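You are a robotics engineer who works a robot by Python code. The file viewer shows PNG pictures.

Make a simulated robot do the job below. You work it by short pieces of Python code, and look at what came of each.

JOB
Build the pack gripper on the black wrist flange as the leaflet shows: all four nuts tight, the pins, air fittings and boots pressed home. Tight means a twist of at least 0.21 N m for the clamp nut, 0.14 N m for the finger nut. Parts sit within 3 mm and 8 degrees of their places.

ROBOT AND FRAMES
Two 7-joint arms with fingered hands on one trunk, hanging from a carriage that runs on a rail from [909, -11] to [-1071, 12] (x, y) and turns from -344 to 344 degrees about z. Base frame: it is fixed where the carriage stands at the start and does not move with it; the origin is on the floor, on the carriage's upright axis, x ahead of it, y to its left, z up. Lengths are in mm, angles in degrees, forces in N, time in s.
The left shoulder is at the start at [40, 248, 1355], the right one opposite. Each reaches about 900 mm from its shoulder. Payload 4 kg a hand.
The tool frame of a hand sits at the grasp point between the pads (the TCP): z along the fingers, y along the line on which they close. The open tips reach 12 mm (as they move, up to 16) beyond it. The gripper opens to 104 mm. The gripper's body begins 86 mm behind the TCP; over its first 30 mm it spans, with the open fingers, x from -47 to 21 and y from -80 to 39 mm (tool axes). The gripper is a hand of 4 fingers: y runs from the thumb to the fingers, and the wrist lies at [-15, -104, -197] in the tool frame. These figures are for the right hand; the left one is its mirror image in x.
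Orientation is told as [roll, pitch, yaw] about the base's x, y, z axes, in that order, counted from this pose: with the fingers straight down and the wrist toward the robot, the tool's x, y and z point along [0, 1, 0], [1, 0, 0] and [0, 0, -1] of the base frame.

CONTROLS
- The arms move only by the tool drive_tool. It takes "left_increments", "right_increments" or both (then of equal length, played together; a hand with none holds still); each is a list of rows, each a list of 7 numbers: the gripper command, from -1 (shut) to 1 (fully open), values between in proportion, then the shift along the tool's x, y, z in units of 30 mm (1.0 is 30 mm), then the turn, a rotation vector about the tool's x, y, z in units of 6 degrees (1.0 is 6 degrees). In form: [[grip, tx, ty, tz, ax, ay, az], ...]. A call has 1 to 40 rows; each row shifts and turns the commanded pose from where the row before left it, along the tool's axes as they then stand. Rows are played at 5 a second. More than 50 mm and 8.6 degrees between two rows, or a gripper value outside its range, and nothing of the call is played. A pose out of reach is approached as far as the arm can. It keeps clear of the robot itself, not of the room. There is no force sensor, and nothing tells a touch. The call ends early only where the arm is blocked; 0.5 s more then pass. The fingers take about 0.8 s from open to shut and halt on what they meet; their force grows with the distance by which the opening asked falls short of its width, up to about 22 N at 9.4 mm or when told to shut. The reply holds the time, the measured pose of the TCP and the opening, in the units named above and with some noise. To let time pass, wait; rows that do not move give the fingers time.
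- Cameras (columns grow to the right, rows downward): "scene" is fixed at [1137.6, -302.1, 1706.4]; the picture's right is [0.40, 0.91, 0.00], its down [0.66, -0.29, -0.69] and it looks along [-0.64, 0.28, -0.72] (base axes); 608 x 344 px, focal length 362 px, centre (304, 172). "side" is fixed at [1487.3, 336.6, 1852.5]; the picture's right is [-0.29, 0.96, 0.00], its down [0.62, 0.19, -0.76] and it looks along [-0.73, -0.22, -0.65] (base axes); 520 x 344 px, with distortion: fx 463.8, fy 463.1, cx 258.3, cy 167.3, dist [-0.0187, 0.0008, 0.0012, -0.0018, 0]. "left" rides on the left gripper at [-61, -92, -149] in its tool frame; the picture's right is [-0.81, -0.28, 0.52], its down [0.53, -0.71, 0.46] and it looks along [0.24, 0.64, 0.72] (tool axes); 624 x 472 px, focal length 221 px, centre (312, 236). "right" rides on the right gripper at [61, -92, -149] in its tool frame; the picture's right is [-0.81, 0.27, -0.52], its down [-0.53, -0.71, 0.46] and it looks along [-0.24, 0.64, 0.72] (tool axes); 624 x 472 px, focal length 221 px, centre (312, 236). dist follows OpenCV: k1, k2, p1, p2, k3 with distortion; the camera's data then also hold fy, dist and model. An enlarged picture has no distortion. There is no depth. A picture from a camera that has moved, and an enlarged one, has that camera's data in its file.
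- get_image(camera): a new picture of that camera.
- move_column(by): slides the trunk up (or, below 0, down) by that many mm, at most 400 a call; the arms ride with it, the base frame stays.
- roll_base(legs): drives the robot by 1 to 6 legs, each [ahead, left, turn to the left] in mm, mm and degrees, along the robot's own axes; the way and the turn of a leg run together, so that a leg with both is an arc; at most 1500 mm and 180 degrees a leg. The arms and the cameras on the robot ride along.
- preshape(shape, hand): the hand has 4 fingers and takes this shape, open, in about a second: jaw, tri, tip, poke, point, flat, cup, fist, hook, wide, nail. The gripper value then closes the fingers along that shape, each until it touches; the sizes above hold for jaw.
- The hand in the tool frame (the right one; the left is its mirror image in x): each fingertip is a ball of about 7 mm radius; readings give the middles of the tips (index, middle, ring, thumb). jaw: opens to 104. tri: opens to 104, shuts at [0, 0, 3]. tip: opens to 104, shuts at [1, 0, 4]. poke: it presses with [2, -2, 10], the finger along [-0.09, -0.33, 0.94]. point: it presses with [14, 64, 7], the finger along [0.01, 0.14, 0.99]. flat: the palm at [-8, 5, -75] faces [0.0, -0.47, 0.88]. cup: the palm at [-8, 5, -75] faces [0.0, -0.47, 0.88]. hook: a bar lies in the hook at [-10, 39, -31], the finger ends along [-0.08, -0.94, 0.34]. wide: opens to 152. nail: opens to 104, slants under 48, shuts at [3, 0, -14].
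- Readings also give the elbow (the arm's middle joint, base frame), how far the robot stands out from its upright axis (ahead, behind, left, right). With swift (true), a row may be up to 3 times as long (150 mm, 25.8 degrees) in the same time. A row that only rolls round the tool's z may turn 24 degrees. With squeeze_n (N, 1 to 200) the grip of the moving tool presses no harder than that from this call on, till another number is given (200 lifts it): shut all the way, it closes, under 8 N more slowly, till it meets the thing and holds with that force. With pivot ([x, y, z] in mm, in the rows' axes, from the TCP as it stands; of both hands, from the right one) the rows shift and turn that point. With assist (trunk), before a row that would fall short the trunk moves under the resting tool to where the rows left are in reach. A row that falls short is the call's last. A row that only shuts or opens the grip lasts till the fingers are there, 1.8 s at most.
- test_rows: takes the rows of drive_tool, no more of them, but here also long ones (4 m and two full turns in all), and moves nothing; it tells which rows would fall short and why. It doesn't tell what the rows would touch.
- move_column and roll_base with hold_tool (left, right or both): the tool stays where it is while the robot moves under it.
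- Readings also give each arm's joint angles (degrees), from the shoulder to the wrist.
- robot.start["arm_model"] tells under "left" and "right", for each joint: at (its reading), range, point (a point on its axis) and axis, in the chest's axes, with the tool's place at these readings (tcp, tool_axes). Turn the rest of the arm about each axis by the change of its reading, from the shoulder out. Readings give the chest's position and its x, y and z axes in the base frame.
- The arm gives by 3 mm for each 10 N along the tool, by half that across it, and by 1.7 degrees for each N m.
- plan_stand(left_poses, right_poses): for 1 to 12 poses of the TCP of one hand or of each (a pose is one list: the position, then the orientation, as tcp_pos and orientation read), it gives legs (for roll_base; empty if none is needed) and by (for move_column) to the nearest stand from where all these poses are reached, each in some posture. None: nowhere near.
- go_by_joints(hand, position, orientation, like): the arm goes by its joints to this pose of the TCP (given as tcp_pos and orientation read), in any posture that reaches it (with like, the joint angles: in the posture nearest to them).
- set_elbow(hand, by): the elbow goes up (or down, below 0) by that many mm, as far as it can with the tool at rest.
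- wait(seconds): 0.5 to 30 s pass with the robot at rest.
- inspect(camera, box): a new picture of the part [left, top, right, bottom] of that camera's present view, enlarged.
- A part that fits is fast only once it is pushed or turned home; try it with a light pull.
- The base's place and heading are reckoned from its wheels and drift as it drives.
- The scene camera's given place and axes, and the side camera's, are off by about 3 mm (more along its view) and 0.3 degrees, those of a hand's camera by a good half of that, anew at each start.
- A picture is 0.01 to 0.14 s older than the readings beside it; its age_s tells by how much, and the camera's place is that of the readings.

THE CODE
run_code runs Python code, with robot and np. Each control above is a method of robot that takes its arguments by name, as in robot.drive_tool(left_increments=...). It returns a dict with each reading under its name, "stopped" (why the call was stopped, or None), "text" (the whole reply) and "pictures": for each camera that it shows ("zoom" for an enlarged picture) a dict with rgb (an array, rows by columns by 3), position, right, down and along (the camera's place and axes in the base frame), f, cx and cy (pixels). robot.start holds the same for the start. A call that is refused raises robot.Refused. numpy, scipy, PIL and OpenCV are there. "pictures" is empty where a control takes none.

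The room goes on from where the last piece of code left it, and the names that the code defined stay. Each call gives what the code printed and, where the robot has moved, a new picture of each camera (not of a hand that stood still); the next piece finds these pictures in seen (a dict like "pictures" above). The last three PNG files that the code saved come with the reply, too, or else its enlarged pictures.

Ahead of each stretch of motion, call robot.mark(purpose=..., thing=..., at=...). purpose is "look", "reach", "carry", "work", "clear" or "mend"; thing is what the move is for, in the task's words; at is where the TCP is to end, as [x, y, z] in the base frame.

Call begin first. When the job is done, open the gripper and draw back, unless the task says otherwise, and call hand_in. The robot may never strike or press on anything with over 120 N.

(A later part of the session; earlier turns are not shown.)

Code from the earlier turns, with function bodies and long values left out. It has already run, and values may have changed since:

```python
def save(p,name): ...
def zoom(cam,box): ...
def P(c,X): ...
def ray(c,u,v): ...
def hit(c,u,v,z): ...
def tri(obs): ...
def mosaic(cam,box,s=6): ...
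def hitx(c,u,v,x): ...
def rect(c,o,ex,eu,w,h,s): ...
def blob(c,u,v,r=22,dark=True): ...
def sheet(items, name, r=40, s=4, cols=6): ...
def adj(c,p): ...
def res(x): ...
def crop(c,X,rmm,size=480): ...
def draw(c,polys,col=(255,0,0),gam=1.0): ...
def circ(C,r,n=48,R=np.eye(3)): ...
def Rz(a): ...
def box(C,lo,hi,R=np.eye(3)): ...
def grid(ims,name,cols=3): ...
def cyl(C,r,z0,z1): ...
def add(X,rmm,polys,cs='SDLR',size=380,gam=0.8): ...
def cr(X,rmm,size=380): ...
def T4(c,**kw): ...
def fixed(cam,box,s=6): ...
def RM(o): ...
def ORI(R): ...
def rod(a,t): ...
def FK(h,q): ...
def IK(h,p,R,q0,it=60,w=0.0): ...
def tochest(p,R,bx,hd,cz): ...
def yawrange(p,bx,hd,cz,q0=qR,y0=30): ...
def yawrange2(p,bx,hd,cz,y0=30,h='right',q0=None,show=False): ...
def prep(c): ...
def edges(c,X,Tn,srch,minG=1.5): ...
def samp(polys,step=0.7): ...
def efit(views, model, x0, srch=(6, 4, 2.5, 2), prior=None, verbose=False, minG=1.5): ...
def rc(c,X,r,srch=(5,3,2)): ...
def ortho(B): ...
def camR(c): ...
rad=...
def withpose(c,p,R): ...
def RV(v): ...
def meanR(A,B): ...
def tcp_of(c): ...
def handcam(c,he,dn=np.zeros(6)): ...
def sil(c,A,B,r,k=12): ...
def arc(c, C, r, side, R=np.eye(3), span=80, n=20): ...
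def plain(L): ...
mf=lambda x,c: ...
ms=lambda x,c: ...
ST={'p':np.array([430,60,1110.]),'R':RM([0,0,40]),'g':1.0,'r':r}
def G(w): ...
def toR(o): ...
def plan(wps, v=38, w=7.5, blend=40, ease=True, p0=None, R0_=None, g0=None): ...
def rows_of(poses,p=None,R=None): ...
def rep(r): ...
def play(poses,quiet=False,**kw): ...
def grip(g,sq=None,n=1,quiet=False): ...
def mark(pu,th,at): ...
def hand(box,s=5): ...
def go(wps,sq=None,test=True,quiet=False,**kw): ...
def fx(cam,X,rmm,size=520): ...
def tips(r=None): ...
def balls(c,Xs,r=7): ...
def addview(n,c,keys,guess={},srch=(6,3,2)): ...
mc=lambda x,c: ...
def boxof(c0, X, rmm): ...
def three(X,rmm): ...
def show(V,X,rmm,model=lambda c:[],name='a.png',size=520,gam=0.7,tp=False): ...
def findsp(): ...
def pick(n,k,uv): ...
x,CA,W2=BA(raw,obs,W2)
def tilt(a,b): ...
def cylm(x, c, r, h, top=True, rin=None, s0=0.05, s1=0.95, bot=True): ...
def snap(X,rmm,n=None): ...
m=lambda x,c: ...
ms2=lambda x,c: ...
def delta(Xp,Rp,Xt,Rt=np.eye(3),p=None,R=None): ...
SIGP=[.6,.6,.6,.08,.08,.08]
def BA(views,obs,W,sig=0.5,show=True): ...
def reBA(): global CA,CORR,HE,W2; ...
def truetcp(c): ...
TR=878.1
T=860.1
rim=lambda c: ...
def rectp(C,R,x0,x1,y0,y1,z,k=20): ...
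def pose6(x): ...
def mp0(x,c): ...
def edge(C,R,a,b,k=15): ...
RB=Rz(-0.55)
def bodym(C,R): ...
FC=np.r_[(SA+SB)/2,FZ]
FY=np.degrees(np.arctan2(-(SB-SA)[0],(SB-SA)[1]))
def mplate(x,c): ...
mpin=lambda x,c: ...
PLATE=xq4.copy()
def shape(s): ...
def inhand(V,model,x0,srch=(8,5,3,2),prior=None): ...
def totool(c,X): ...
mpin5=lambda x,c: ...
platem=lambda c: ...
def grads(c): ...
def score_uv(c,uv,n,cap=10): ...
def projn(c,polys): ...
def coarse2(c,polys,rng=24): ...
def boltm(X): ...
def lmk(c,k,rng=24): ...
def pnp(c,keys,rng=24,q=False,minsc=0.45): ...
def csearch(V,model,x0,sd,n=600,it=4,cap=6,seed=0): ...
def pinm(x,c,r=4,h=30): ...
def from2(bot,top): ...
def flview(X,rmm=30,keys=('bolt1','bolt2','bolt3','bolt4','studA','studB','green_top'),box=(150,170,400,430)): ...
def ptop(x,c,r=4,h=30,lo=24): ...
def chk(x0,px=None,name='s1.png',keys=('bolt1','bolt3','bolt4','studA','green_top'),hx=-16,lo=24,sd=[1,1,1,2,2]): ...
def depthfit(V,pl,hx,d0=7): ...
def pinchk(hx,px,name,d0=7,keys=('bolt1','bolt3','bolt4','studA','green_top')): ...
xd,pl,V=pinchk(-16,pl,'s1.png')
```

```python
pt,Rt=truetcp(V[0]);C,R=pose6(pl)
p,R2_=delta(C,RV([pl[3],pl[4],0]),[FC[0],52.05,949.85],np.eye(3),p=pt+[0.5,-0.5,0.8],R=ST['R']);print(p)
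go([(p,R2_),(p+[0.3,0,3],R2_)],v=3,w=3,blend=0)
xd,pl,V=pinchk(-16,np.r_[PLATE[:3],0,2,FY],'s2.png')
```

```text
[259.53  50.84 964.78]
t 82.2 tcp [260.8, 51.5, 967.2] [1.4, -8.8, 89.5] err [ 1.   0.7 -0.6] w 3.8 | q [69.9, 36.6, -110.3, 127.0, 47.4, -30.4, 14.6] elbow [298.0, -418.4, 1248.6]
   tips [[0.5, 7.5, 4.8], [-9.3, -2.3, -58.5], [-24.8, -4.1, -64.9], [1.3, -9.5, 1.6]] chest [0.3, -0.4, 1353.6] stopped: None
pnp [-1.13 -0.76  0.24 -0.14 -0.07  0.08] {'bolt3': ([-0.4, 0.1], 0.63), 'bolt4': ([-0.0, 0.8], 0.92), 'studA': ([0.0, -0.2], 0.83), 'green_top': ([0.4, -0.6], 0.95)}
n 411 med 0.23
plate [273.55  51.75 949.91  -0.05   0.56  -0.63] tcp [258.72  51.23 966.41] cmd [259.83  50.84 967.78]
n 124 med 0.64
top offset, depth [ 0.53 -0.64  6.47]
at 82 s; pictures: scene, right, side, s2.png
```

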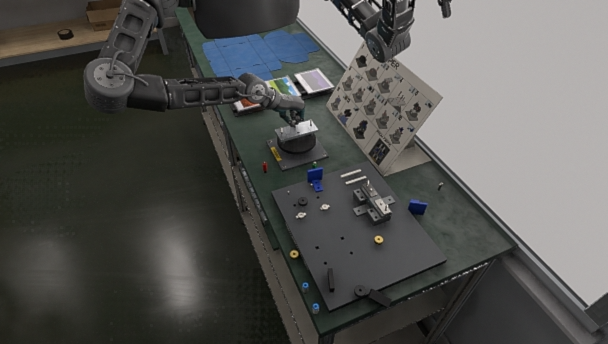

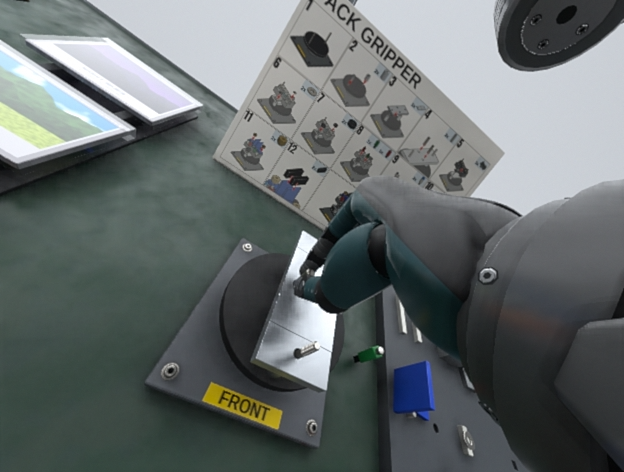

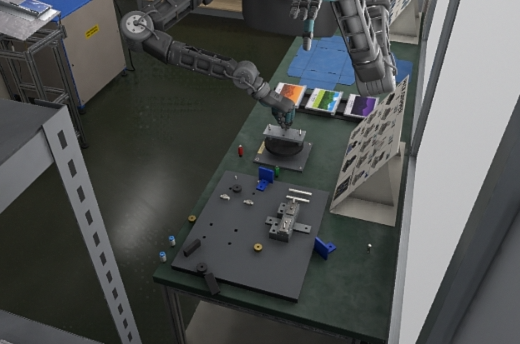

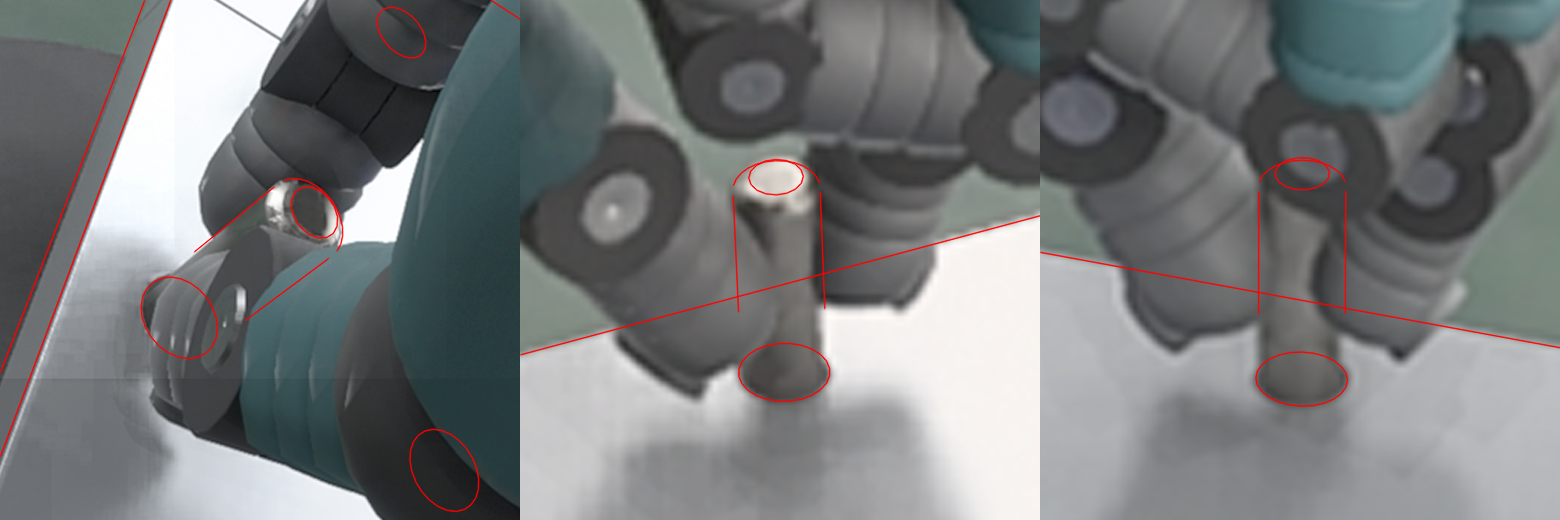

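```python
mark('clear','first pin',ST['p']+[0,0,40])
go([(ST['p']+[0,0,-1.5],None,G(26))],quiet=True);grip(G(26),quiet=True)
PB=W2['pinB'][:2].copy();print(PB)
def eq(p,o,bx,hd,cz,bx0=0,hd0=0,cz0=1355):
    pc,Rc=tochest(p,toR(o),bx,hd,cz); return Rz(hd0)@pc+[bx0,0,cz0],Rz(hd0)@Rc
def tst(poses):
    t=robot.test_rows(right_increments=rows_of([(p,R,ST['g']) for p,R in poses]))['text']; return ' | '.join(l for l in t.splitlines() if 'fingertips' not in l)
for bx,hd,cz in [(200,0,1355),(250,0,1355),(300,0,1355),(350,0,1355),(300,0,1300),(200,10,1355),(250,10,1355),(300,10,1355),(200,20,1355)]:
    for yaw in (55,75):
        pc,Rc=tochest([*PB,885],toR(yaw),bx,hd,cz);q,e=IK('right',pc,Rc,[60,0,-85,60,20,-50,40],200)
        ps=[(ST['p']+[0,0,60],toR(90)),eq([*PB,1000],yaw,bx,hd,cz),eq([*PB,885],yaw,bx,hd,cz)]
        print(bx,hd,cz,yaw,round(e,3),np.round(q),np.round(FK('right',q)[2][3]),tst(ps)[:230])
L_=robot.start['pictures']['left'];R_=robot.start['pictures']['right']
print(tri([(L_,332,40),(R_,283,72)]),tri([(L_,391,188),(R_,218,225)]))
```

```text
[623.63 382.39]
200 0 1355 55 0.534 [ 47. -20. -88.  46.  32. -43.  29.] [ 257. -108. -199.] right hand would fall short: row 2, 3 (row 2: the arm would meet the other arm; short by 71.0 mm and 6.0 degrees; no clear posture reaches the last pose from here; with assist the robot looks for a place from which the rows are in
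200 0 1355 75 0.666 [ 56. -20. -99.  40.  61. -35.   4.] [ 281. -109. -170.] right hand would fall short: row 2, 3 (row 2: the arm would meet the other arm; short by 64.0 mm and 3.0 degrees; no clear posture reaches the last pose from here; with assist the robot looks for a place from which the rows are in
250 0 1355 55 0.344 [ 47. -20. -91.  54.  23. -46.  40.] [ 254. -108. -202.] right hand would fall short: row 2, 3 (row 2: the arm would meet the other arm; short by 70.0 mm and 7.0 degrees; no clear posture reaches the last pose from here; with assist the robot looks for a place from which the rows are in
250 0 1355 75 0.524 [ 42. -20. -77.  49.  35. -45.   1.] [ 241. -109. -215.] right hand would fall short: row 2, 3 (row 2: the arm would meet the other arm; short by 63.0 mm and 3.0 degrees; no clear posture reaches the last pose from here; with assist the robot looks for a place from which the rows are in
300 0 1355 55 0.568 [ 42. -20. -93.  56.  20. -55.  42.] [ 237. -108. -219.] right hand would fall short: row 2, 3 (row 2: the arm would meet the other arm; short by 67.0 mm and 7.0 degrees; no clear posture reaches the last pose from here; it does with the tool turned by [30.0, 5.0, 0.0] degrees about the
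300 0 1355 75 0.527 [ 38. -20. -80.  53.  30. -50.   6.] [ 224. -109. -230.] right hand would fall short: row 2, 3 (row 2: the arm would meet the other arm; short by 64.0 mm and 3.0 degrees; no clear posture reaches the last pose from here; it does with the tool turned by [14.0, -4.0, 0.0] degrees about th
350 0 1355 55 0.597 [ 27. -20. -81.  61.   3. -63.  35.] [ 177. -109. -261.] right hand would fall short: row 2, 3 (row 2: the arm would meet the other arm; short by 52.0 mm and 5.0 degrees; no clear posture reaches the last pose from here; it does with the tool turned by [30.0, 5.0, 0.0] degrees about the
350 0 1355 75 0.486 [ 33. -20. -82.  59.  24. -54.  11.] [ 202. -109. -246.] right hand would fall short: row 2, 3 (row 2: the arm would meet the other arm; short by 52.0 mm and 2.0 degrees; no clear posture reaches the last pose from here; it does with the tool turned by [14.0, -4.0, 0.0] degrees about th
300 0 1300 55 0.45 [ 34. -20. -76.  66.   9. -63.  31.] [ 211. -109. -240.] right hand would fall short: row 2, 3 (row 2: the arm would meet the other arm; short by 88.0 mm and 9.0 degrees; no clear posture reaches the last pose from here; it does with the tool turned by [15.0, 3.0, 0.0] degrees about the
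300 0 1300 75 0.402 [ 40. -20. -77.  62.  30. -57.   8.] [ 234. -109. -222.] right hand would fall short: row 2, 3 (row 2: the arm would meet the other arm; short by 87.0 mm and 4.0 degrees; no clear posture reaches the last pose from here; it does with the tool turned by [13.0, 7.0, 0.0] degrees about the
200 10 1355 55 0.195 [ 52. -20. -86.  43.  32. -44.  34.] [ 272. -108. -181.] right hand would fall short: row 2, 3 (row 2: the arm would meet the other arm; short by 3.0 mm and 0.0 degrees; the last pose is in reach with the trunk moved by -100.0 mm; with assist the robot looks for a place from which the r
200 10 1355 75 0.18 [  60.  -20. -100.   39.   67.  -33.    5.] [ 293. -109. -150.] right hand would fall short: row 3 (row 3: joint 2 at its end (1 is at the shoulder); short by 24.0 mm and 0.0 degrees; the last pose is in reach with the trunk moved by -150.0 mm; with assist the robot looks for a place from whic
250 10 1355 55 0.136 [ 56. -20. -99.  51.  34. -47.  48.] [ 281. -109. -169.] right hand would fall short: row 2 (row 2: the arm would meet the other arm; short by 11.0 mm and 2.0 degrees; another posture of the arm reaches the last pose; with assist the robot looks for a place from which the rows are in re
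250 10 1355 75 0.042 [ 50. -20. -85.  48.  44. -42.   8.] [ 268. -108. -187.] every row is in reach
300 10 1355 55 0.071 [ 42. -20. -84.  58.  15. -55.  43.] [ 238. -109. -218.] right hand would fall short: row 2 (row 2: the arm would meet the other arm; short by 13.0 mm and 2.0 degrees; another posture of the arm reaches the last pose; with assist the robot looks for a place from which the rows are in re
300 10 1355 75 0.0 [ 51. -19. -92.  56.  40. -44.  21.] [ 268. -112. -189.] every row is in reach
200 20 1355 55 0.0 [ 53. -10. -83.  54.  28. -49.  42.] [ 291. -160. -188.] every row is in reach
200 20 1355 75 0.0 [ 56.  -9. -87.  51.  51. -40.  12.] [ 304. -168. -173.] every row is in reach
(array([1199.77,   19.14, 1101.48]), array([18.78, 18.78])) (array([1091.07,   14.57,  550.18]), array([46.45, 46.45]))
at 84 s; pictures: scene, right, side
```

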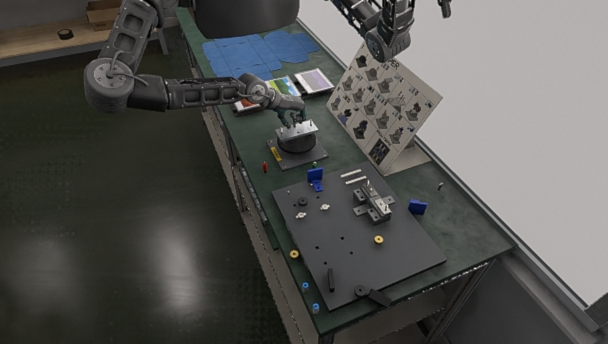

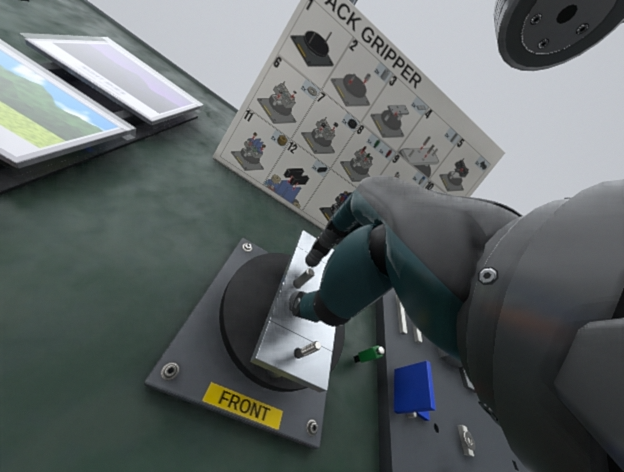

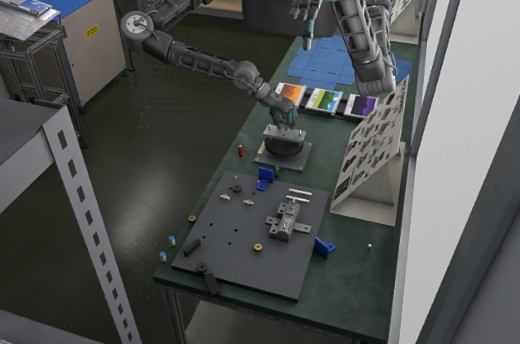

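```python
xd,pl,V=pinchk(-16,PLATE,'s1.png');PLATE=pl.copy()
m2=fixed('side',[340,30,460,160]);m1=fixed('scene',[330,10,450,110])
for z in (1130,1140,1150): print(z,hit(m2,(408-340)*6,(74.5-30)*6,z),hit(m1,(362-330)*6,(39-10)*6,z))
grid([m1['rgb'],m2['rgb']],'s2.png',2)
for bx,hd in [(330,14),(310,14)]:
    pc,Rc=tochest([*PB,885],toR(75),bx,hd,1355);q,e=IK('right',pc,Rc,[60,0,-85,60,20,-50,40],200)
    print(np.round(q),tst([(ST['p']+[0,0,60],toR(90)),eq([*PB,960],75,bx,hd,1355),eq([*PB,885],75,bx,hd,1355)]))
```

```text
pnp [-0.92 -0.64 -0.34 -0.15 -0.06  0.08] {'bolt3': ([-0.2, 0.2], 0.62), 'bolt4': ([-0.1, 0.8], 0.93), 'studA': ([0.0, -0.2], 0.85), 'green_top': ([0.2, -0.4], 0.97)}
n 416 med 0.22
plate [273.46  51.8  949.85  -0.04   0.03  -0.65] tcp [258.8   51.26 965.62] cmd [259.83  50.84 966.28]
n 147 med 0.46
top offset, depth [ 0.39 -0.62  7.99]
1130 [ 100.73  402.05 1130.  ] [ 116.45  368.87 1130.  ]
1140 [ 119.92  401.17 1140.  ] [ 134.08  357.24 1140.  ]
1150 [ 139.12  400.29 1150.  ] [ 151.71  345.61 1150.  ]
[ 49. -14. -92.  64.  33. -48.  30.] every row is in reach
[ 51. -14. -91.  62.  36. -46.  27.] every row is in reach
at 84 s; pictures: scene, side, s1.png, s2.png
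```

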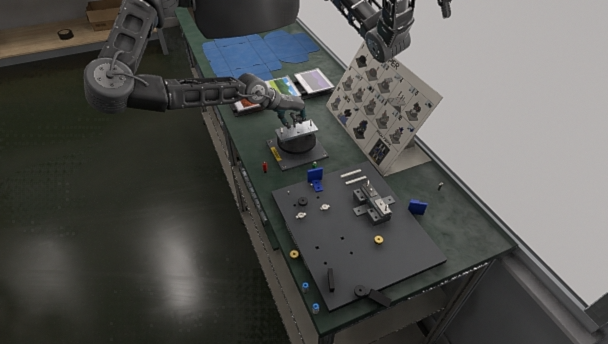

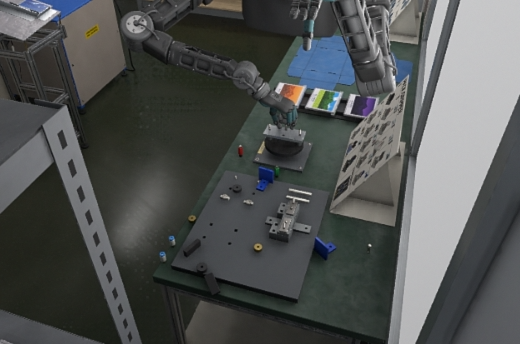

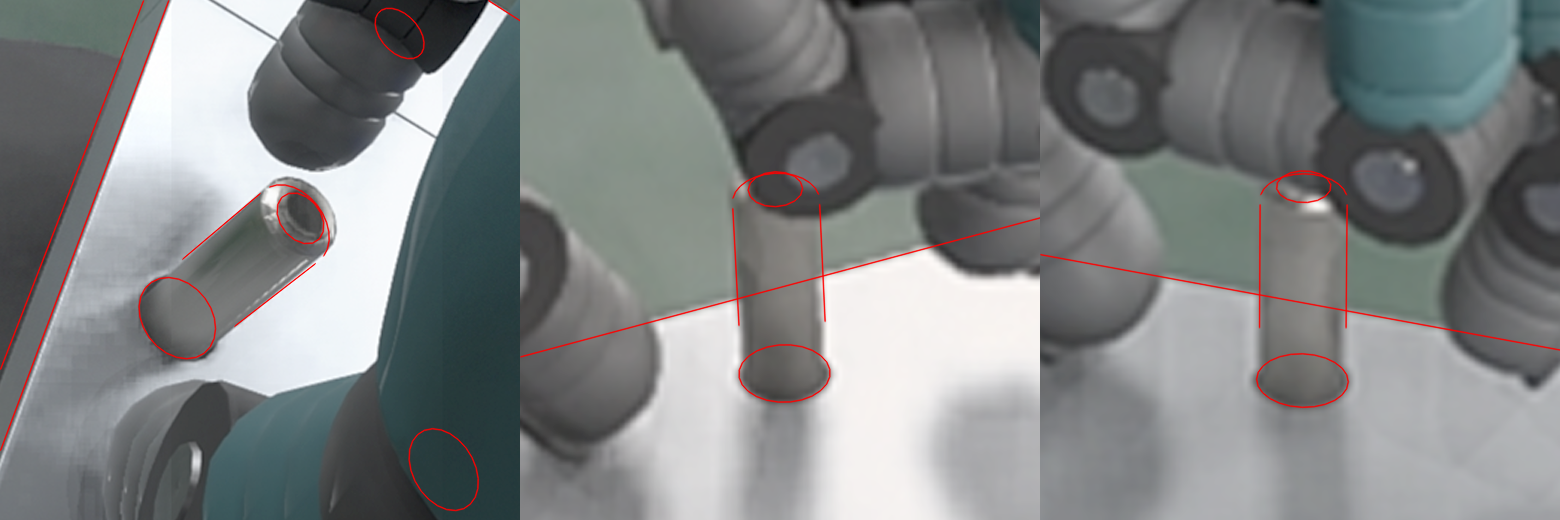

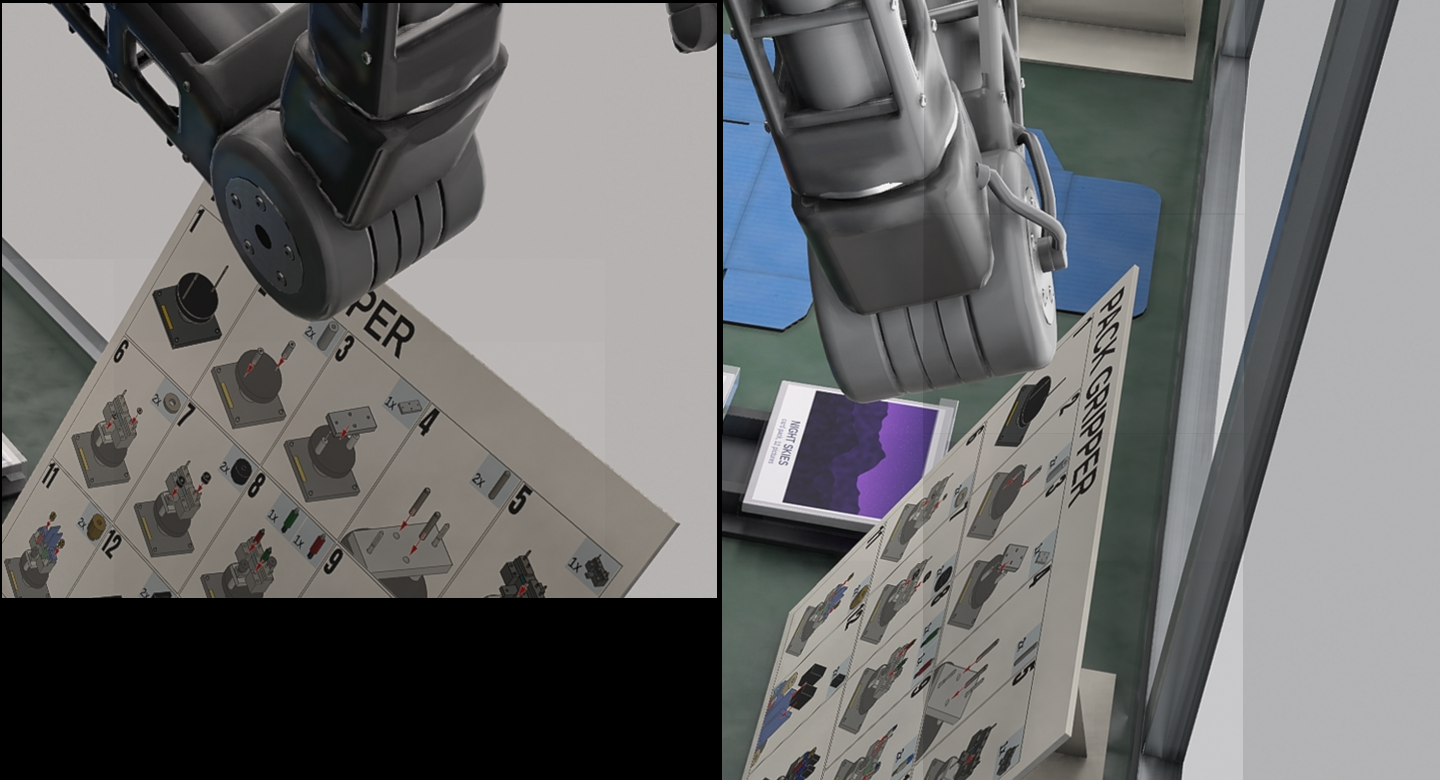

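```python
mark('reach','second pin',[PB[0],PB[1],885])
p0=ST['p'].copy()
go([(p0+[0,0,25],),([300,110,1015],61)],blend=20,quiet=True)
BS={'x':-1.7,'y':1.4,'h':0.2}
def resync(r):
    # the commanded pose rides with the chest
    c0=np.array(ST['r']['chest position']);A0=ortho(np.array(ST['r']['chest axes']).T);c1=np.array(r['chest position']);A1=ortho(np.array(r['chest axes']).T)
    dh=np.degrees(np.arctan2(A1[1,0],A1[0,0])-np.arctan2(A0[1,0],A0[0,0]))
    pr=c1+Rz(dh)@(ST['p']-c0);Rr=Rz(dh)@ST['R']
    print('ridden cmd',pr,ORI(Rr)); ST['p']=(pr+np.array(r['right_tcp_pos']))/2; ST['R']=Rr; rep(r)
    print('   base',r['robot x, y, heading'],'stands out',r['stands out'],'left elbow',r['left_elbow'])
r=robot.roll_base(legs=[[320,-4.8,0],[0,0,14]]);print(r['text'].splitlines()[-1]);resync(r)
```

```text
chest axes: [[0.9698, 0.2439, 0.0], [-0.2439, 0.9698, 0.0002], [0.0, -0.0001, 1.0]]
ridden cmd [ 585.32  176.69 1015.1 ] [ 0.    0.   75.12]
t 88.8 tcp [584.5, 175.9, 1014.8] [0.0, -0.1, 75.1] err [-0.4 -0.4 -0.1] w 27.2 | q [64.6, 21.1, -95.6, 124.5, 35.2, -65.4, 48.9] elbow [714.8, -252.0, 1215.6]
   tips [[0.8, 18.6, 3.6], [-7.6, -3.7, -47.2], [-24.9, -6.5, -55.8], [0.2, -21.1, 3.0]] chest [321.5, -3.5, 1353.8] stopped: None
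   base [323.5, -2.0, 14.2] stands out [744.0, 94.0, 377.0, 399.0] left elbow [573.8, 378.4, 1233.7]
at 89 s; pictures: scene, right, left, side
```

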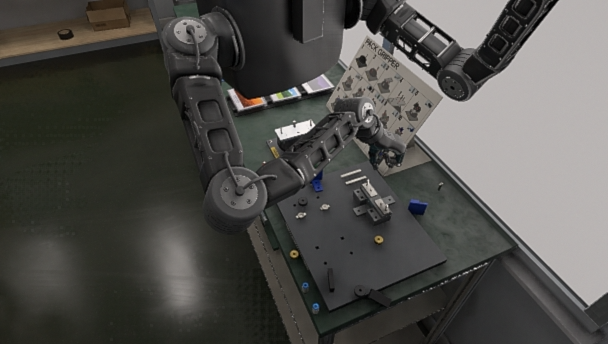

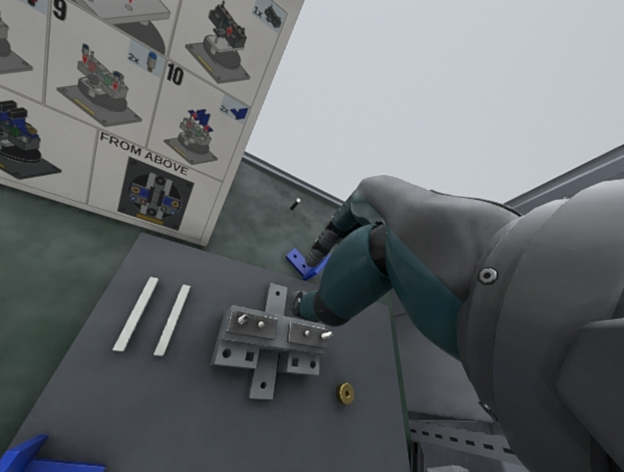

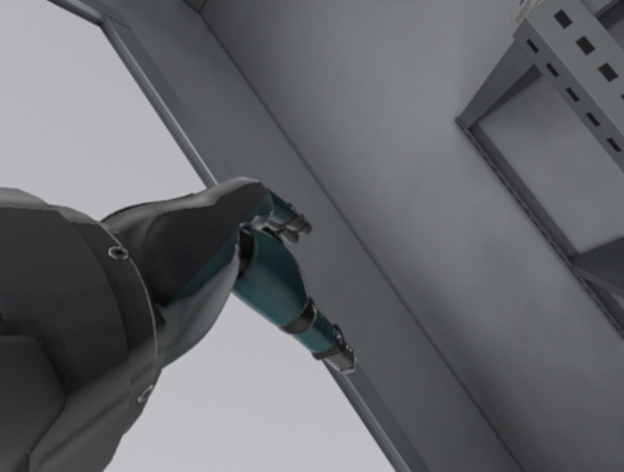

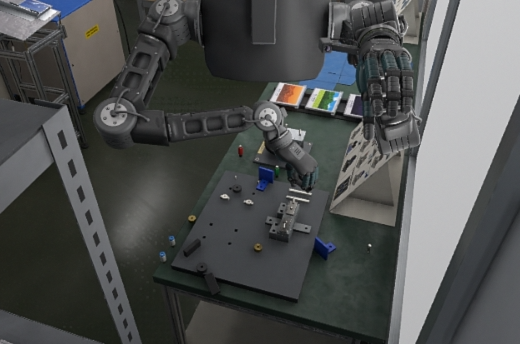

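```python
H=hand([190,185,400,420],6)
SIG0=list(SIGP);SIGP=[3,3,1,.1,.1,.3]
rad.update({'b_h1':3.45,'b_h2':3.45,'b_f1':4.2,'b_f2':4.2,'br2':10.6})
H=pnp(H,['b_h1','b_h2','b_f1','b_f2','br2'],rng=30);SIGP=SIG0
print('true',truetcp(H)[0],ORI(truetcp(H)[1]),'cmd',ST['p'])
RB7=H
BC=(W2['b_h1']+W2['b_h2'])/2;BC[2]=TR
def bodym(C,R):
    L=box(C,[-60,-16,0],[60,16,34],R)+box(C,[-14,-64,0],[14,64,8],R)
    for s in(1,-1):
        L+=box(C,[s*18,-38,0],[s*60,-16,26],R)+box(C,[s*12,-11,34],[s*58,11,39],R)
        for h,r_ in(([s*50,0,64],2),([s*28.5,0,46],2),([s*51,-27,26],4.2),([0,s*52,8],3.5)): L.append(circ(C+R@np.array(h),r_,20,R))
        L+=box(C,[s*27-4.3,-31.3,26],[s*27+4.3,-22.7,26],R)[:1]
    return L
grid([draw(crop(H,BC+[0,0,20],80,1300),bodym(BC,RB),gam=0.8)],'s1.png',1)
print(hit(H,*(P(H,[*PB,890])),890), P(H,[*PB,890]))
grid([draw(crop(H,[*PB,878],30,400),cyl(PB,4,T,T+30))],'s2.png',1)
```

```text
pnp [ 0.36  0.43 -0.78  0.06  0.05  0.14] {'b_h1': ([-0.1, 0.3], 0.96), 'b_h2': ([0.8, 0.1], 0.99), 'b_f1': ([-0.4, -0.1], 0.84), 'b_f2': ([0.9, 0.7], 0.89), 'br2': ([-2.1, -1.4], 0.73)}
true [ 585.12  176.55 1014.86] [ 0.09 -0.14 75.25] cmd [ 584.91  176.29 1014.95]
[623.63 382.39 890.  ] [653.74  90.39]
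at 89 s; pictures: s1.png, s2.png
```

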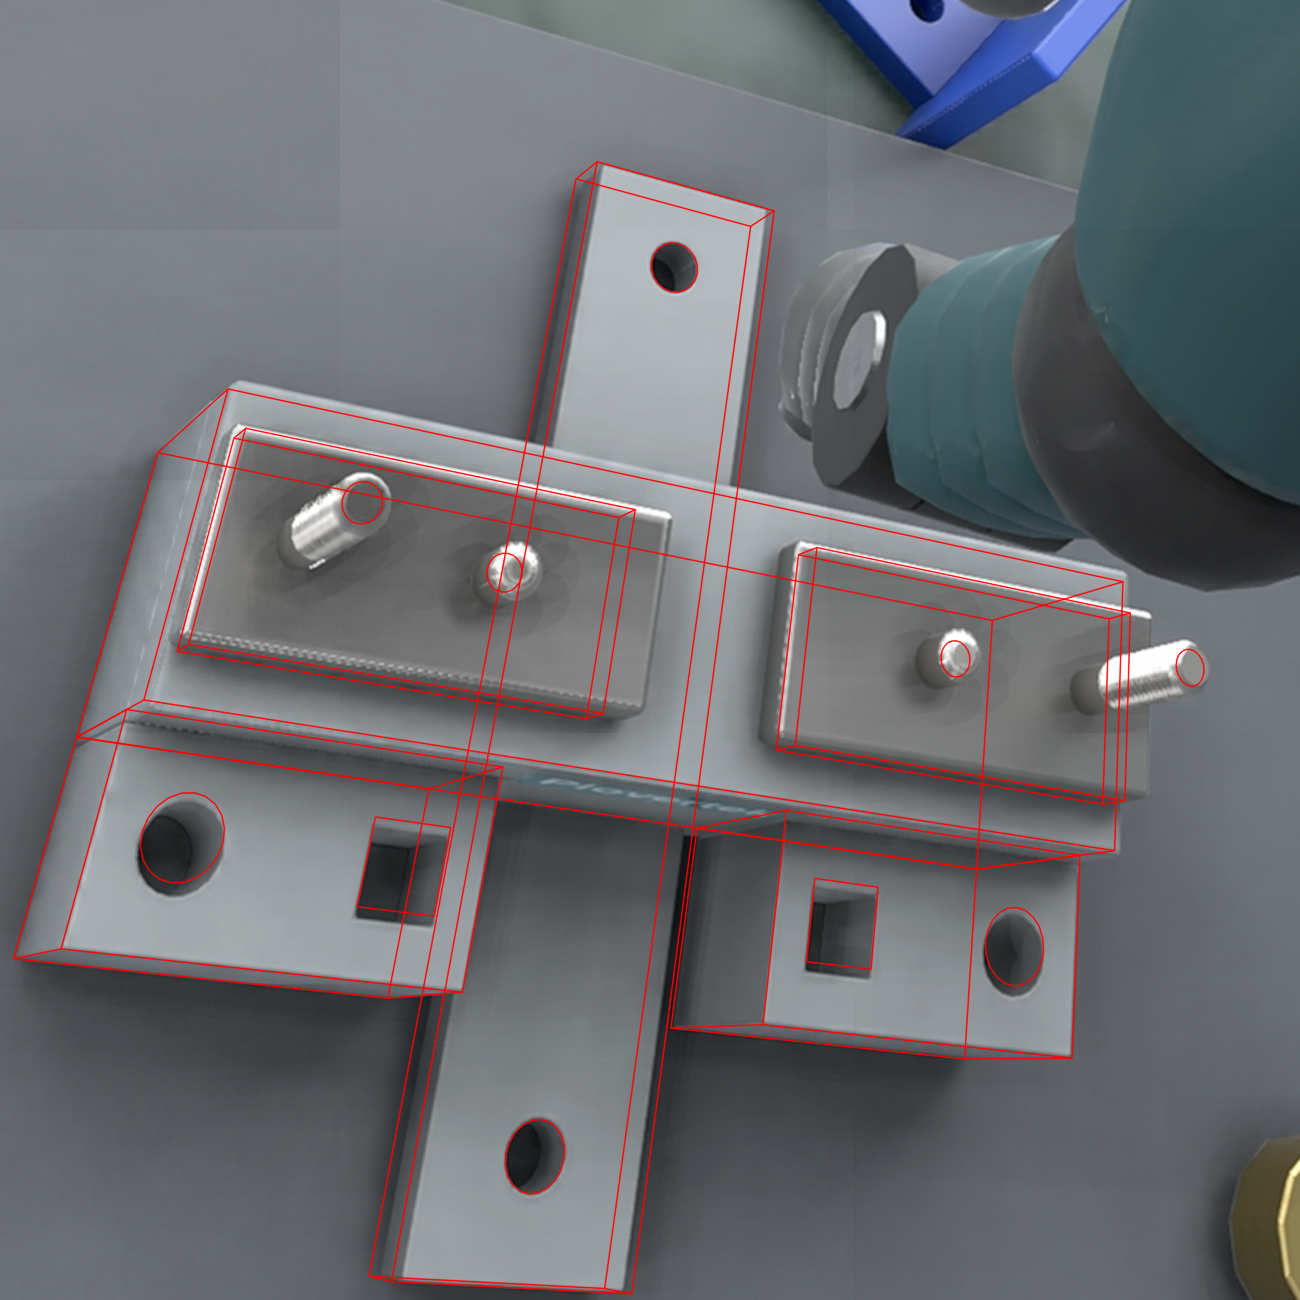

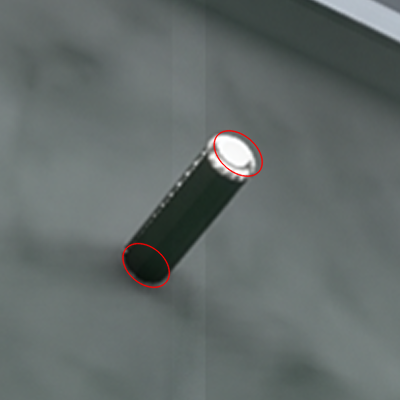

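```python
Rg=RM([0,0,75]);pg=np.r_[PB,885.]-Rg@[0.9,-0.6,0]
go([(pg+[0,0,85],75,G(26)),(pg+[0,0,27],75,G(26))])
X0=np.array([PB[0],PB[1],880]);V=three(X0,35)
mpinT=lambda x,c:[circ([x[0],x[1],T+30],2.5,20),arc(c,[x[0],x[1],T+28.6],4,-1)]+sil(c,[x[0],x[1],T+3],[x[0],x[1],T+27],4,25)
xw=efit(V[1:],mpinT,PB,(5,3,2),verbose=True)
xh=csearch(V[:1],mpinT,PB,[1,1],n=150);xh=efit(V[:1],mpinT,xh,(3,2),verbose=True)
print(xw,xh,totool(V[0],[*xh,881]))
show(V,X0,28,lambda c:mpinT(xh,c),name='s2.png',tp=True)
```

```text
t 91.0 tcp [628.1, 380.6, 912.4] [0.0, 0.0, 75.1] err [ 3.5 -2.1  0.4] w 27.2 | q [53.4, -13.7, -91.6, 66.6, 37.0, -49.5, 29.5] elbow [634.4, -70.3, 1167.6]
   tips [[0.8, 18.6, 3.6], [-7.6, -3.7, -47.2], [-24.9, -6.5, -55.8], [0.2, -21.1, 3.0]] chest [321.6, -3.3, 1352.8] stopped: None
n 161 med 0.52
n 83 med 0.76
[623.66 382.06] [625.11 382.07] [ 3.29  0.14 31.37]
at 91 s; pictures: scene, right, side, s2.png
```

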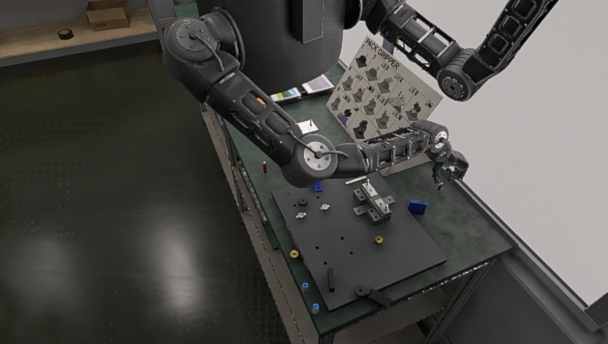

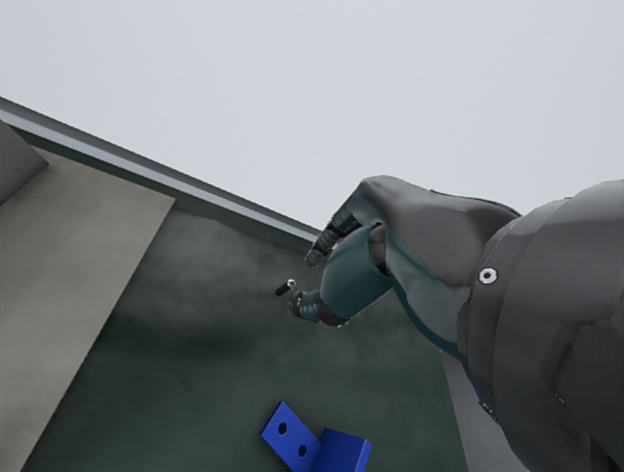

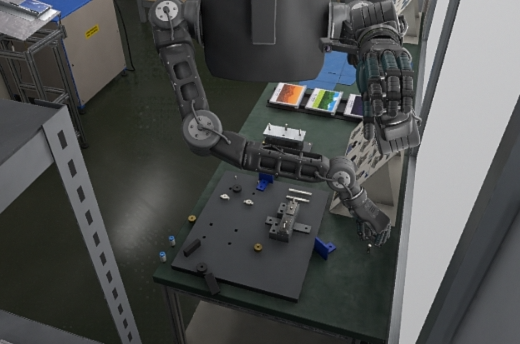

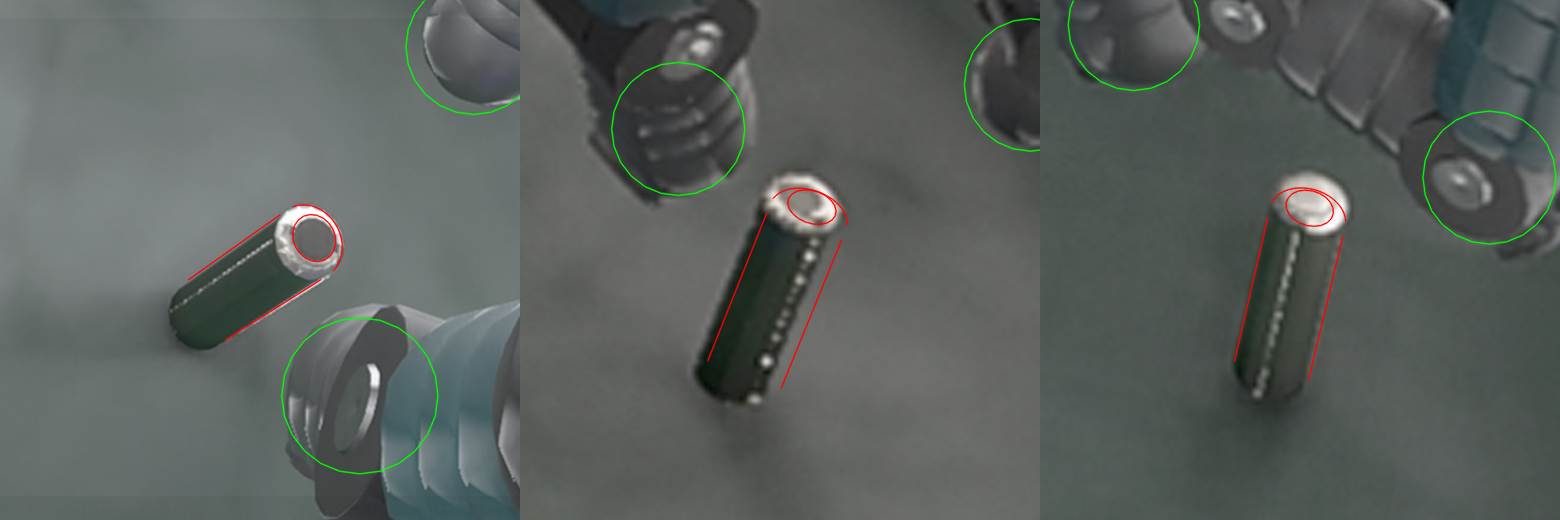

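```python
ST['p']=ST['p']+[2,-1.8,0]
p=ST['p']+ST['R']@[2.4,0.75,0]
go([(p-[0,0,8],),(p-[0,0,27],)],v=12)
V=three(X0,35)
xh=csearch(V[:1],mpinT,PB,[1,1],n=250);xh=efit(V[:1],mpinT,xh,(3,2),verbose=True)
print(xh,totool(V[0],[*xh,881]))
show(V,X0,28,lambda c:mpinT(xh,c),name='s1.png',tp=True)
```

```text
t 92.2 tcp [623.8, 384.2, 885.2] [0.0, -0.1, 75.1] err [-0.7  1.9  0.2] w 27.2 | q [51.0, -15.3, -92.8, 62.3, 35.6, -46.3, 28.9] elbow [622.4, -66.8, 1160.4]
   tips [[0.8, 18.6, 3.6], [-7.6, -3.7, -47.2], [-24.9, -6.5, -55.8], [0.2, -21.1, 3.0]] chest [321.6, -3.2, 1352.8] stopped: None
n 76 med 0.45
[624.17 381.92] [-1.48 -1.3   4.23]
at 92 s; pictures: scene, right, side, s1.png
```

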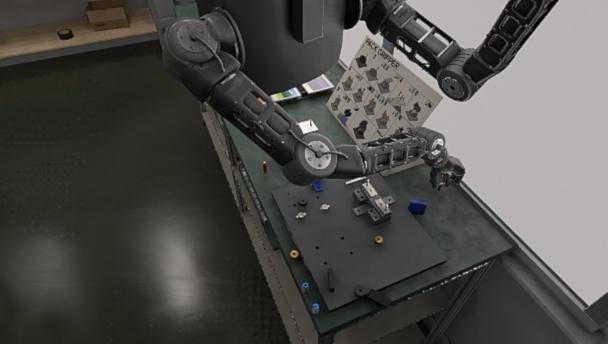

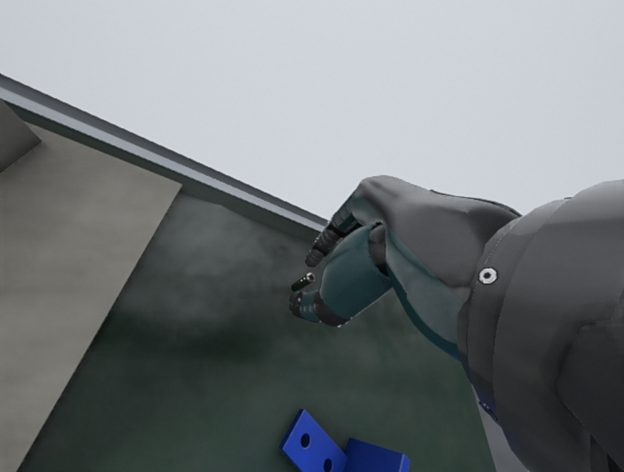

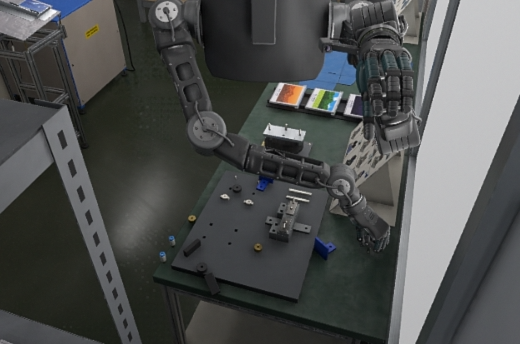

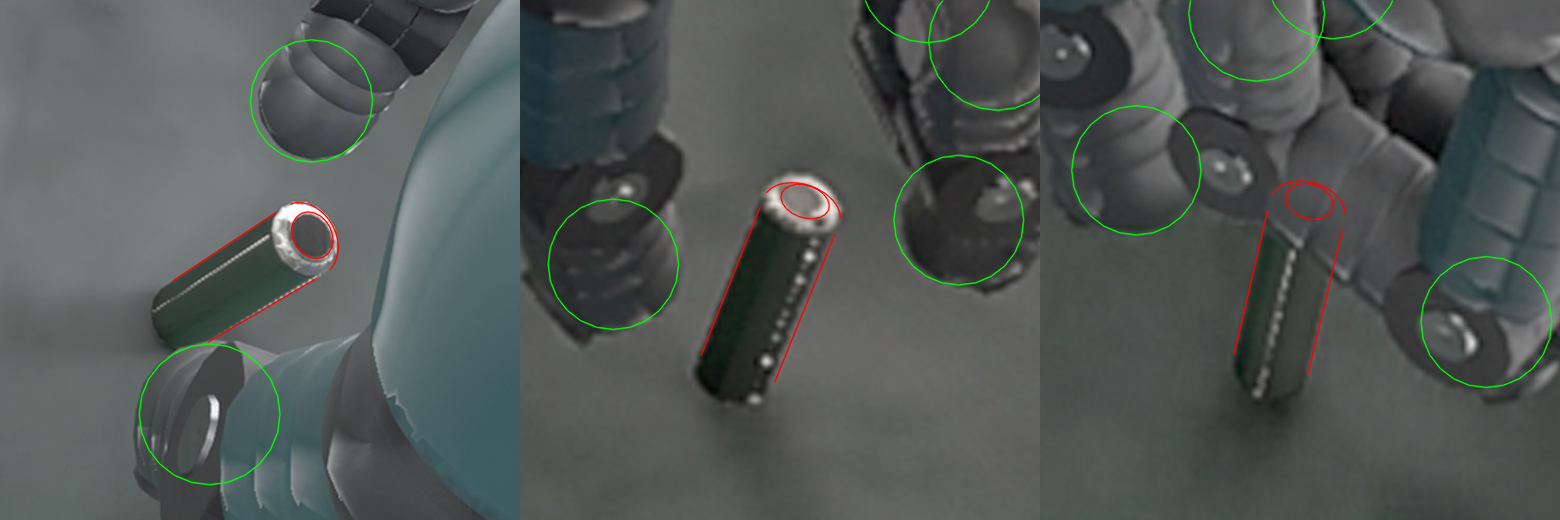

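```python
go([(ST['p']+ST['R']@[-2.0,0,0],)])
def handfit(X0,rmm,model,x0,sd,n=250):
    c=hand(boxof(None,X0,rmm),6); x=csearch([c],model,x0,sd,n=n); x=efit([c],model,x,(3,2),verbose=True); return x,c
xh,c=handfit(X0,30,mpinT,PB,[1,1]);tt=totool(c,[*xh,881]);print(xh,tt)
if abs(tt[0]-0.7)<1.3:
    grip(-1,sq=7)
V=three(X0,35);show(V,X0,24,lambda c:mpinT(xh,c),name='s2.png',tp=True)
```

```text
t 92.6 tcp [625.0, 384.2, 884.1] [0.0, -0.1, 75.1] err [-1.5  2.4 -0.9] w 27.2 | q [51.1, -15.3, -92.6, 61.9, 35.8, -46.2, 28.5] elbow [621.9, -66.9, 1158.3]
   tips [[0.8, 18.6, 3.6], [-7.6, -3.7, -47.2], [-24.9, -6.5, -55.8], [0.2, -21.1, 3.0]] chest [321.6, -3.2, 1352.8] stopped: None
n 65 med 0.24
[624.3 382.3] [ 0.86 -2.    3.48]
t 94.3 tcp [624.8, 384.4, 884.4] [0.0, -0.1, 75.1] err [-1.7  2.6 -0.6] w 2.1 | q [51.1, -15.3, -92.6, 61.9, 35.8, -46.2, 28.6] elbow [621.9, -66.9, 1158.3]
   tips [[2.1, 4.6, 4.1], [-8.3, -4.5, -50.9], [-24.5, -7.8, -59.0], [-0.1, -12.7, 2.1]] chest [321.6, -3.2, 1352.8] stopped: None
at 94 s; pictures: scene, right, side, s2.png
```

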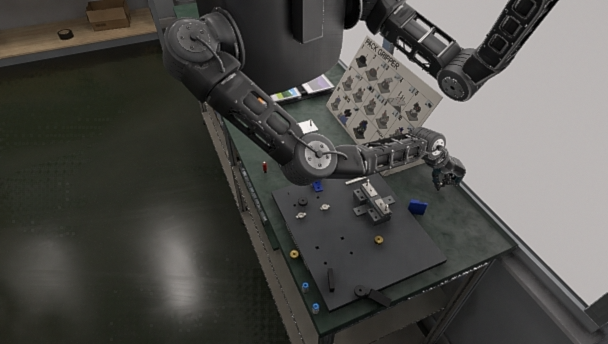

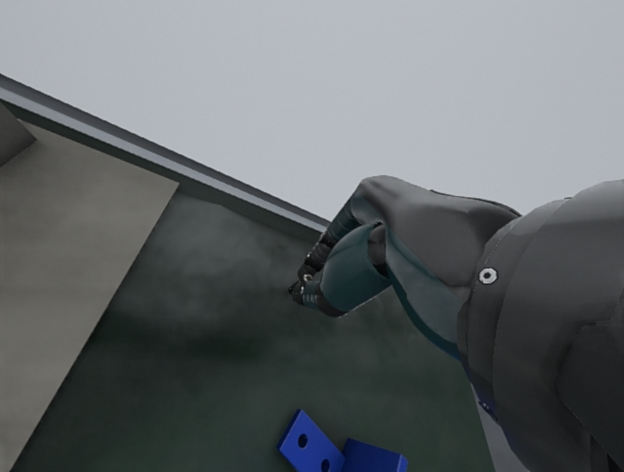

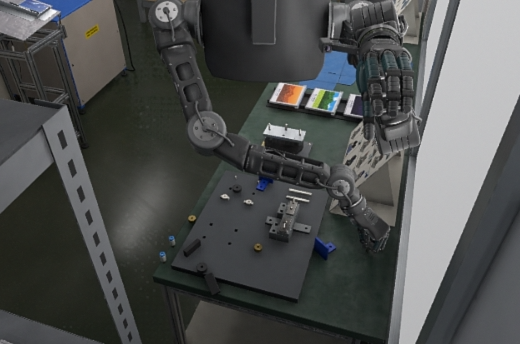

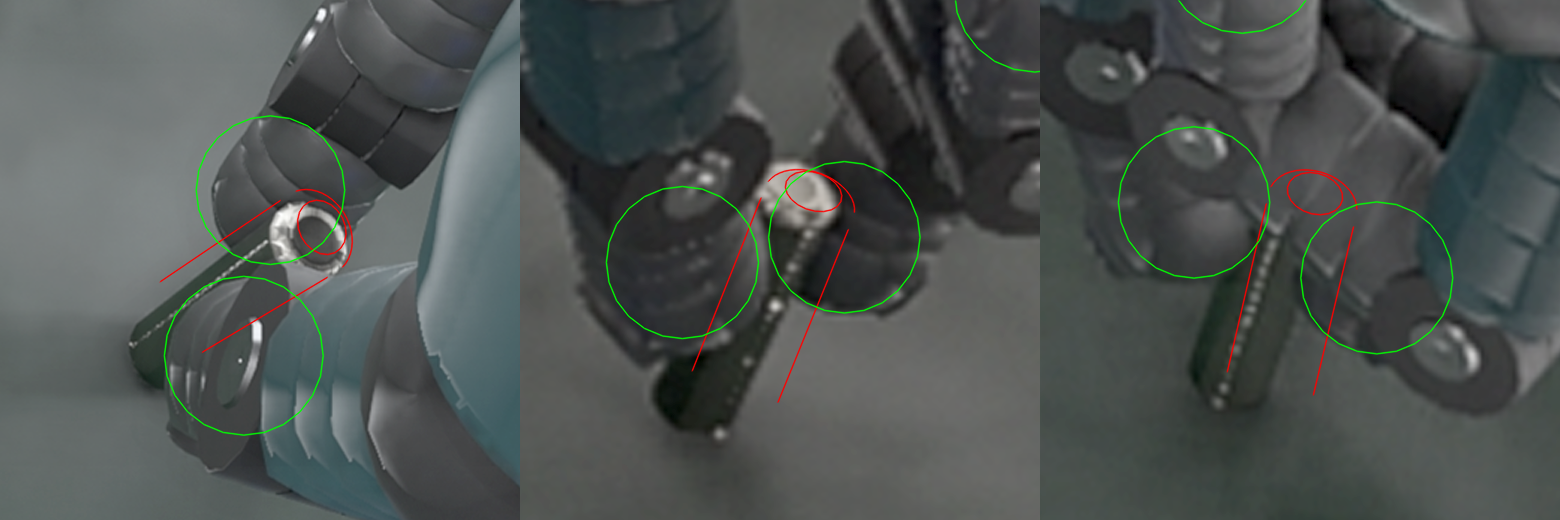

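```python
C,R=pose6(PLATE);HP2=C+R@[16,0,0]
mark('carry','second pin',[HP2[0],HP2[1],968])
r=robot.move_column(by=90);resync(r)
go([(ST['p']+[-10,-60,40],78),([HP2[0]+211,HP2[1]-2,1022],90)],quiet=True)
def rollx(dx,turn=0):
    h=ST['r']['robot x, y, heading'][2]; v=Rz(-h)@np.array([dx,-0.01162*dx,0])
    r=robot.roll_base(legs=[[float(v[0]),float(v[1]),0]]+([[0,0,turn]] if turn else [])); resync(r); return r
r=rollx(-211)
go([([HP2[0],HP2[1]+4,986],90)],v=20)
X=np.array([HP2[0],HP2[1],970]);V=flview(X,85,keys=('bolt1','bolt3','bolt4','studA','green_top'))
pl=efit(V[1:],mplate,PLATE,(4,2),verbose=True);print(pl)
print('true',truetcp(V[0])[0],'cmd',ST['p'])
xs=csearch(V,pinm,[HP2[0],HP2[1]-1,961.5,-8,0],[1.5,1.5,1,3,3],n=600)
xs=efit(V,pinm,xs,(3,2),verbose=True);print(xs)
show(V,X,26,lambda c:pinm(xs,c)+mplate(pl,c),name='s1.png')
```

```text
ridden cmd [626.79 381.04 974.6 ] [ 0.    0.   74.99]
t 96.0 tcp [625.6, 383.9, 975.1] [0.0, -0.1, 75.1] err [-0.6  1.4  0.2] w 2.4 | q [51.1, -15.1, -92.5, 62.3, 35.8, -46.4, 28.5] elbow [622.9, -65.6, 1246.7]
   tips [[2.1, 4.6, 4.1], [-7.5, -1.7, -58.9], [-26.0, -3.7, -66.1], [-0.1, -12.7, 2.1]] chest [321.9, -3.9, 1442.4] stopped: None
   base [323.5, -2.0, 14.2] stands out [743.0, 94.0, 377.0, 317.0] left elbow [570.3, 379.9, 1322.1]
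ridden cmd [ 289.96   53.62 1023.8 ] [ 0.  0. 90.]
t 100.5 tcp [288.4, 54.7, 1022.8] [-0.3, -0.1, 89.9] err [-0.8  0.5 -0.5] w 2.1 | q [47.9, 41.5, -105.3, 137.7, 17.4, -54.7, 33.0] elbow [440.3, -370.9, 1260.6]
   tips [[2.0, 6.5, 5.1], [-7.5, -1.7, -58.9], [-26.0, -3.7, -66.1], [1.5, -11.3, 2.6]] chest [111.9, -0.6, 1444.4] stopped: None
   base [109.7, 0.1, 14.0] stands out [744.0, 94.0, 378.0, 513.0] left elbow [361.2, 381.3, 1324.1]
t 102.2 tcp [289.6, 54.6, 985.4] [-0.3, -0.1, 89.9] err [ 0.1 -1.  -0.6] w 1.8 | q [44.7, 40.8, -106.3, 131.9, 14.1, -50.2, 32.4] elbow [432.3, -370.9, 1247.9]
   tips [[2.0, 5.0, 5.4], [-7.5, -1.7, -58.9], [-26.0, -3.7, -66.1], [-0.5, -12.2, 2.9]] chest [110.1, -1.7, 1444.5] stopped: None
pnp [-0.74 -0.42 -0.18  0.03  0.03  0.04] {'bolt1': ([-1.8, -0.6], 0.72), 'bolt4': ([-0.4, 0.3], 0.9), 'studA': ([0.2, 0.3], 0.59), 'green_top': ([1.3, -0.2], 0.95)}
n 405 med 0.17
[273.43  51.78 949.92  -0.02  -0.15  -0.66]
true [289.37  55.11 985.44] cmd [289.46  55.62 986.  ]
n 179 med 0.43
[289.7   49.76 960.84  -5.03  -2.28]
at 102 s; pictures: scene, right, left, side, s1.png
```

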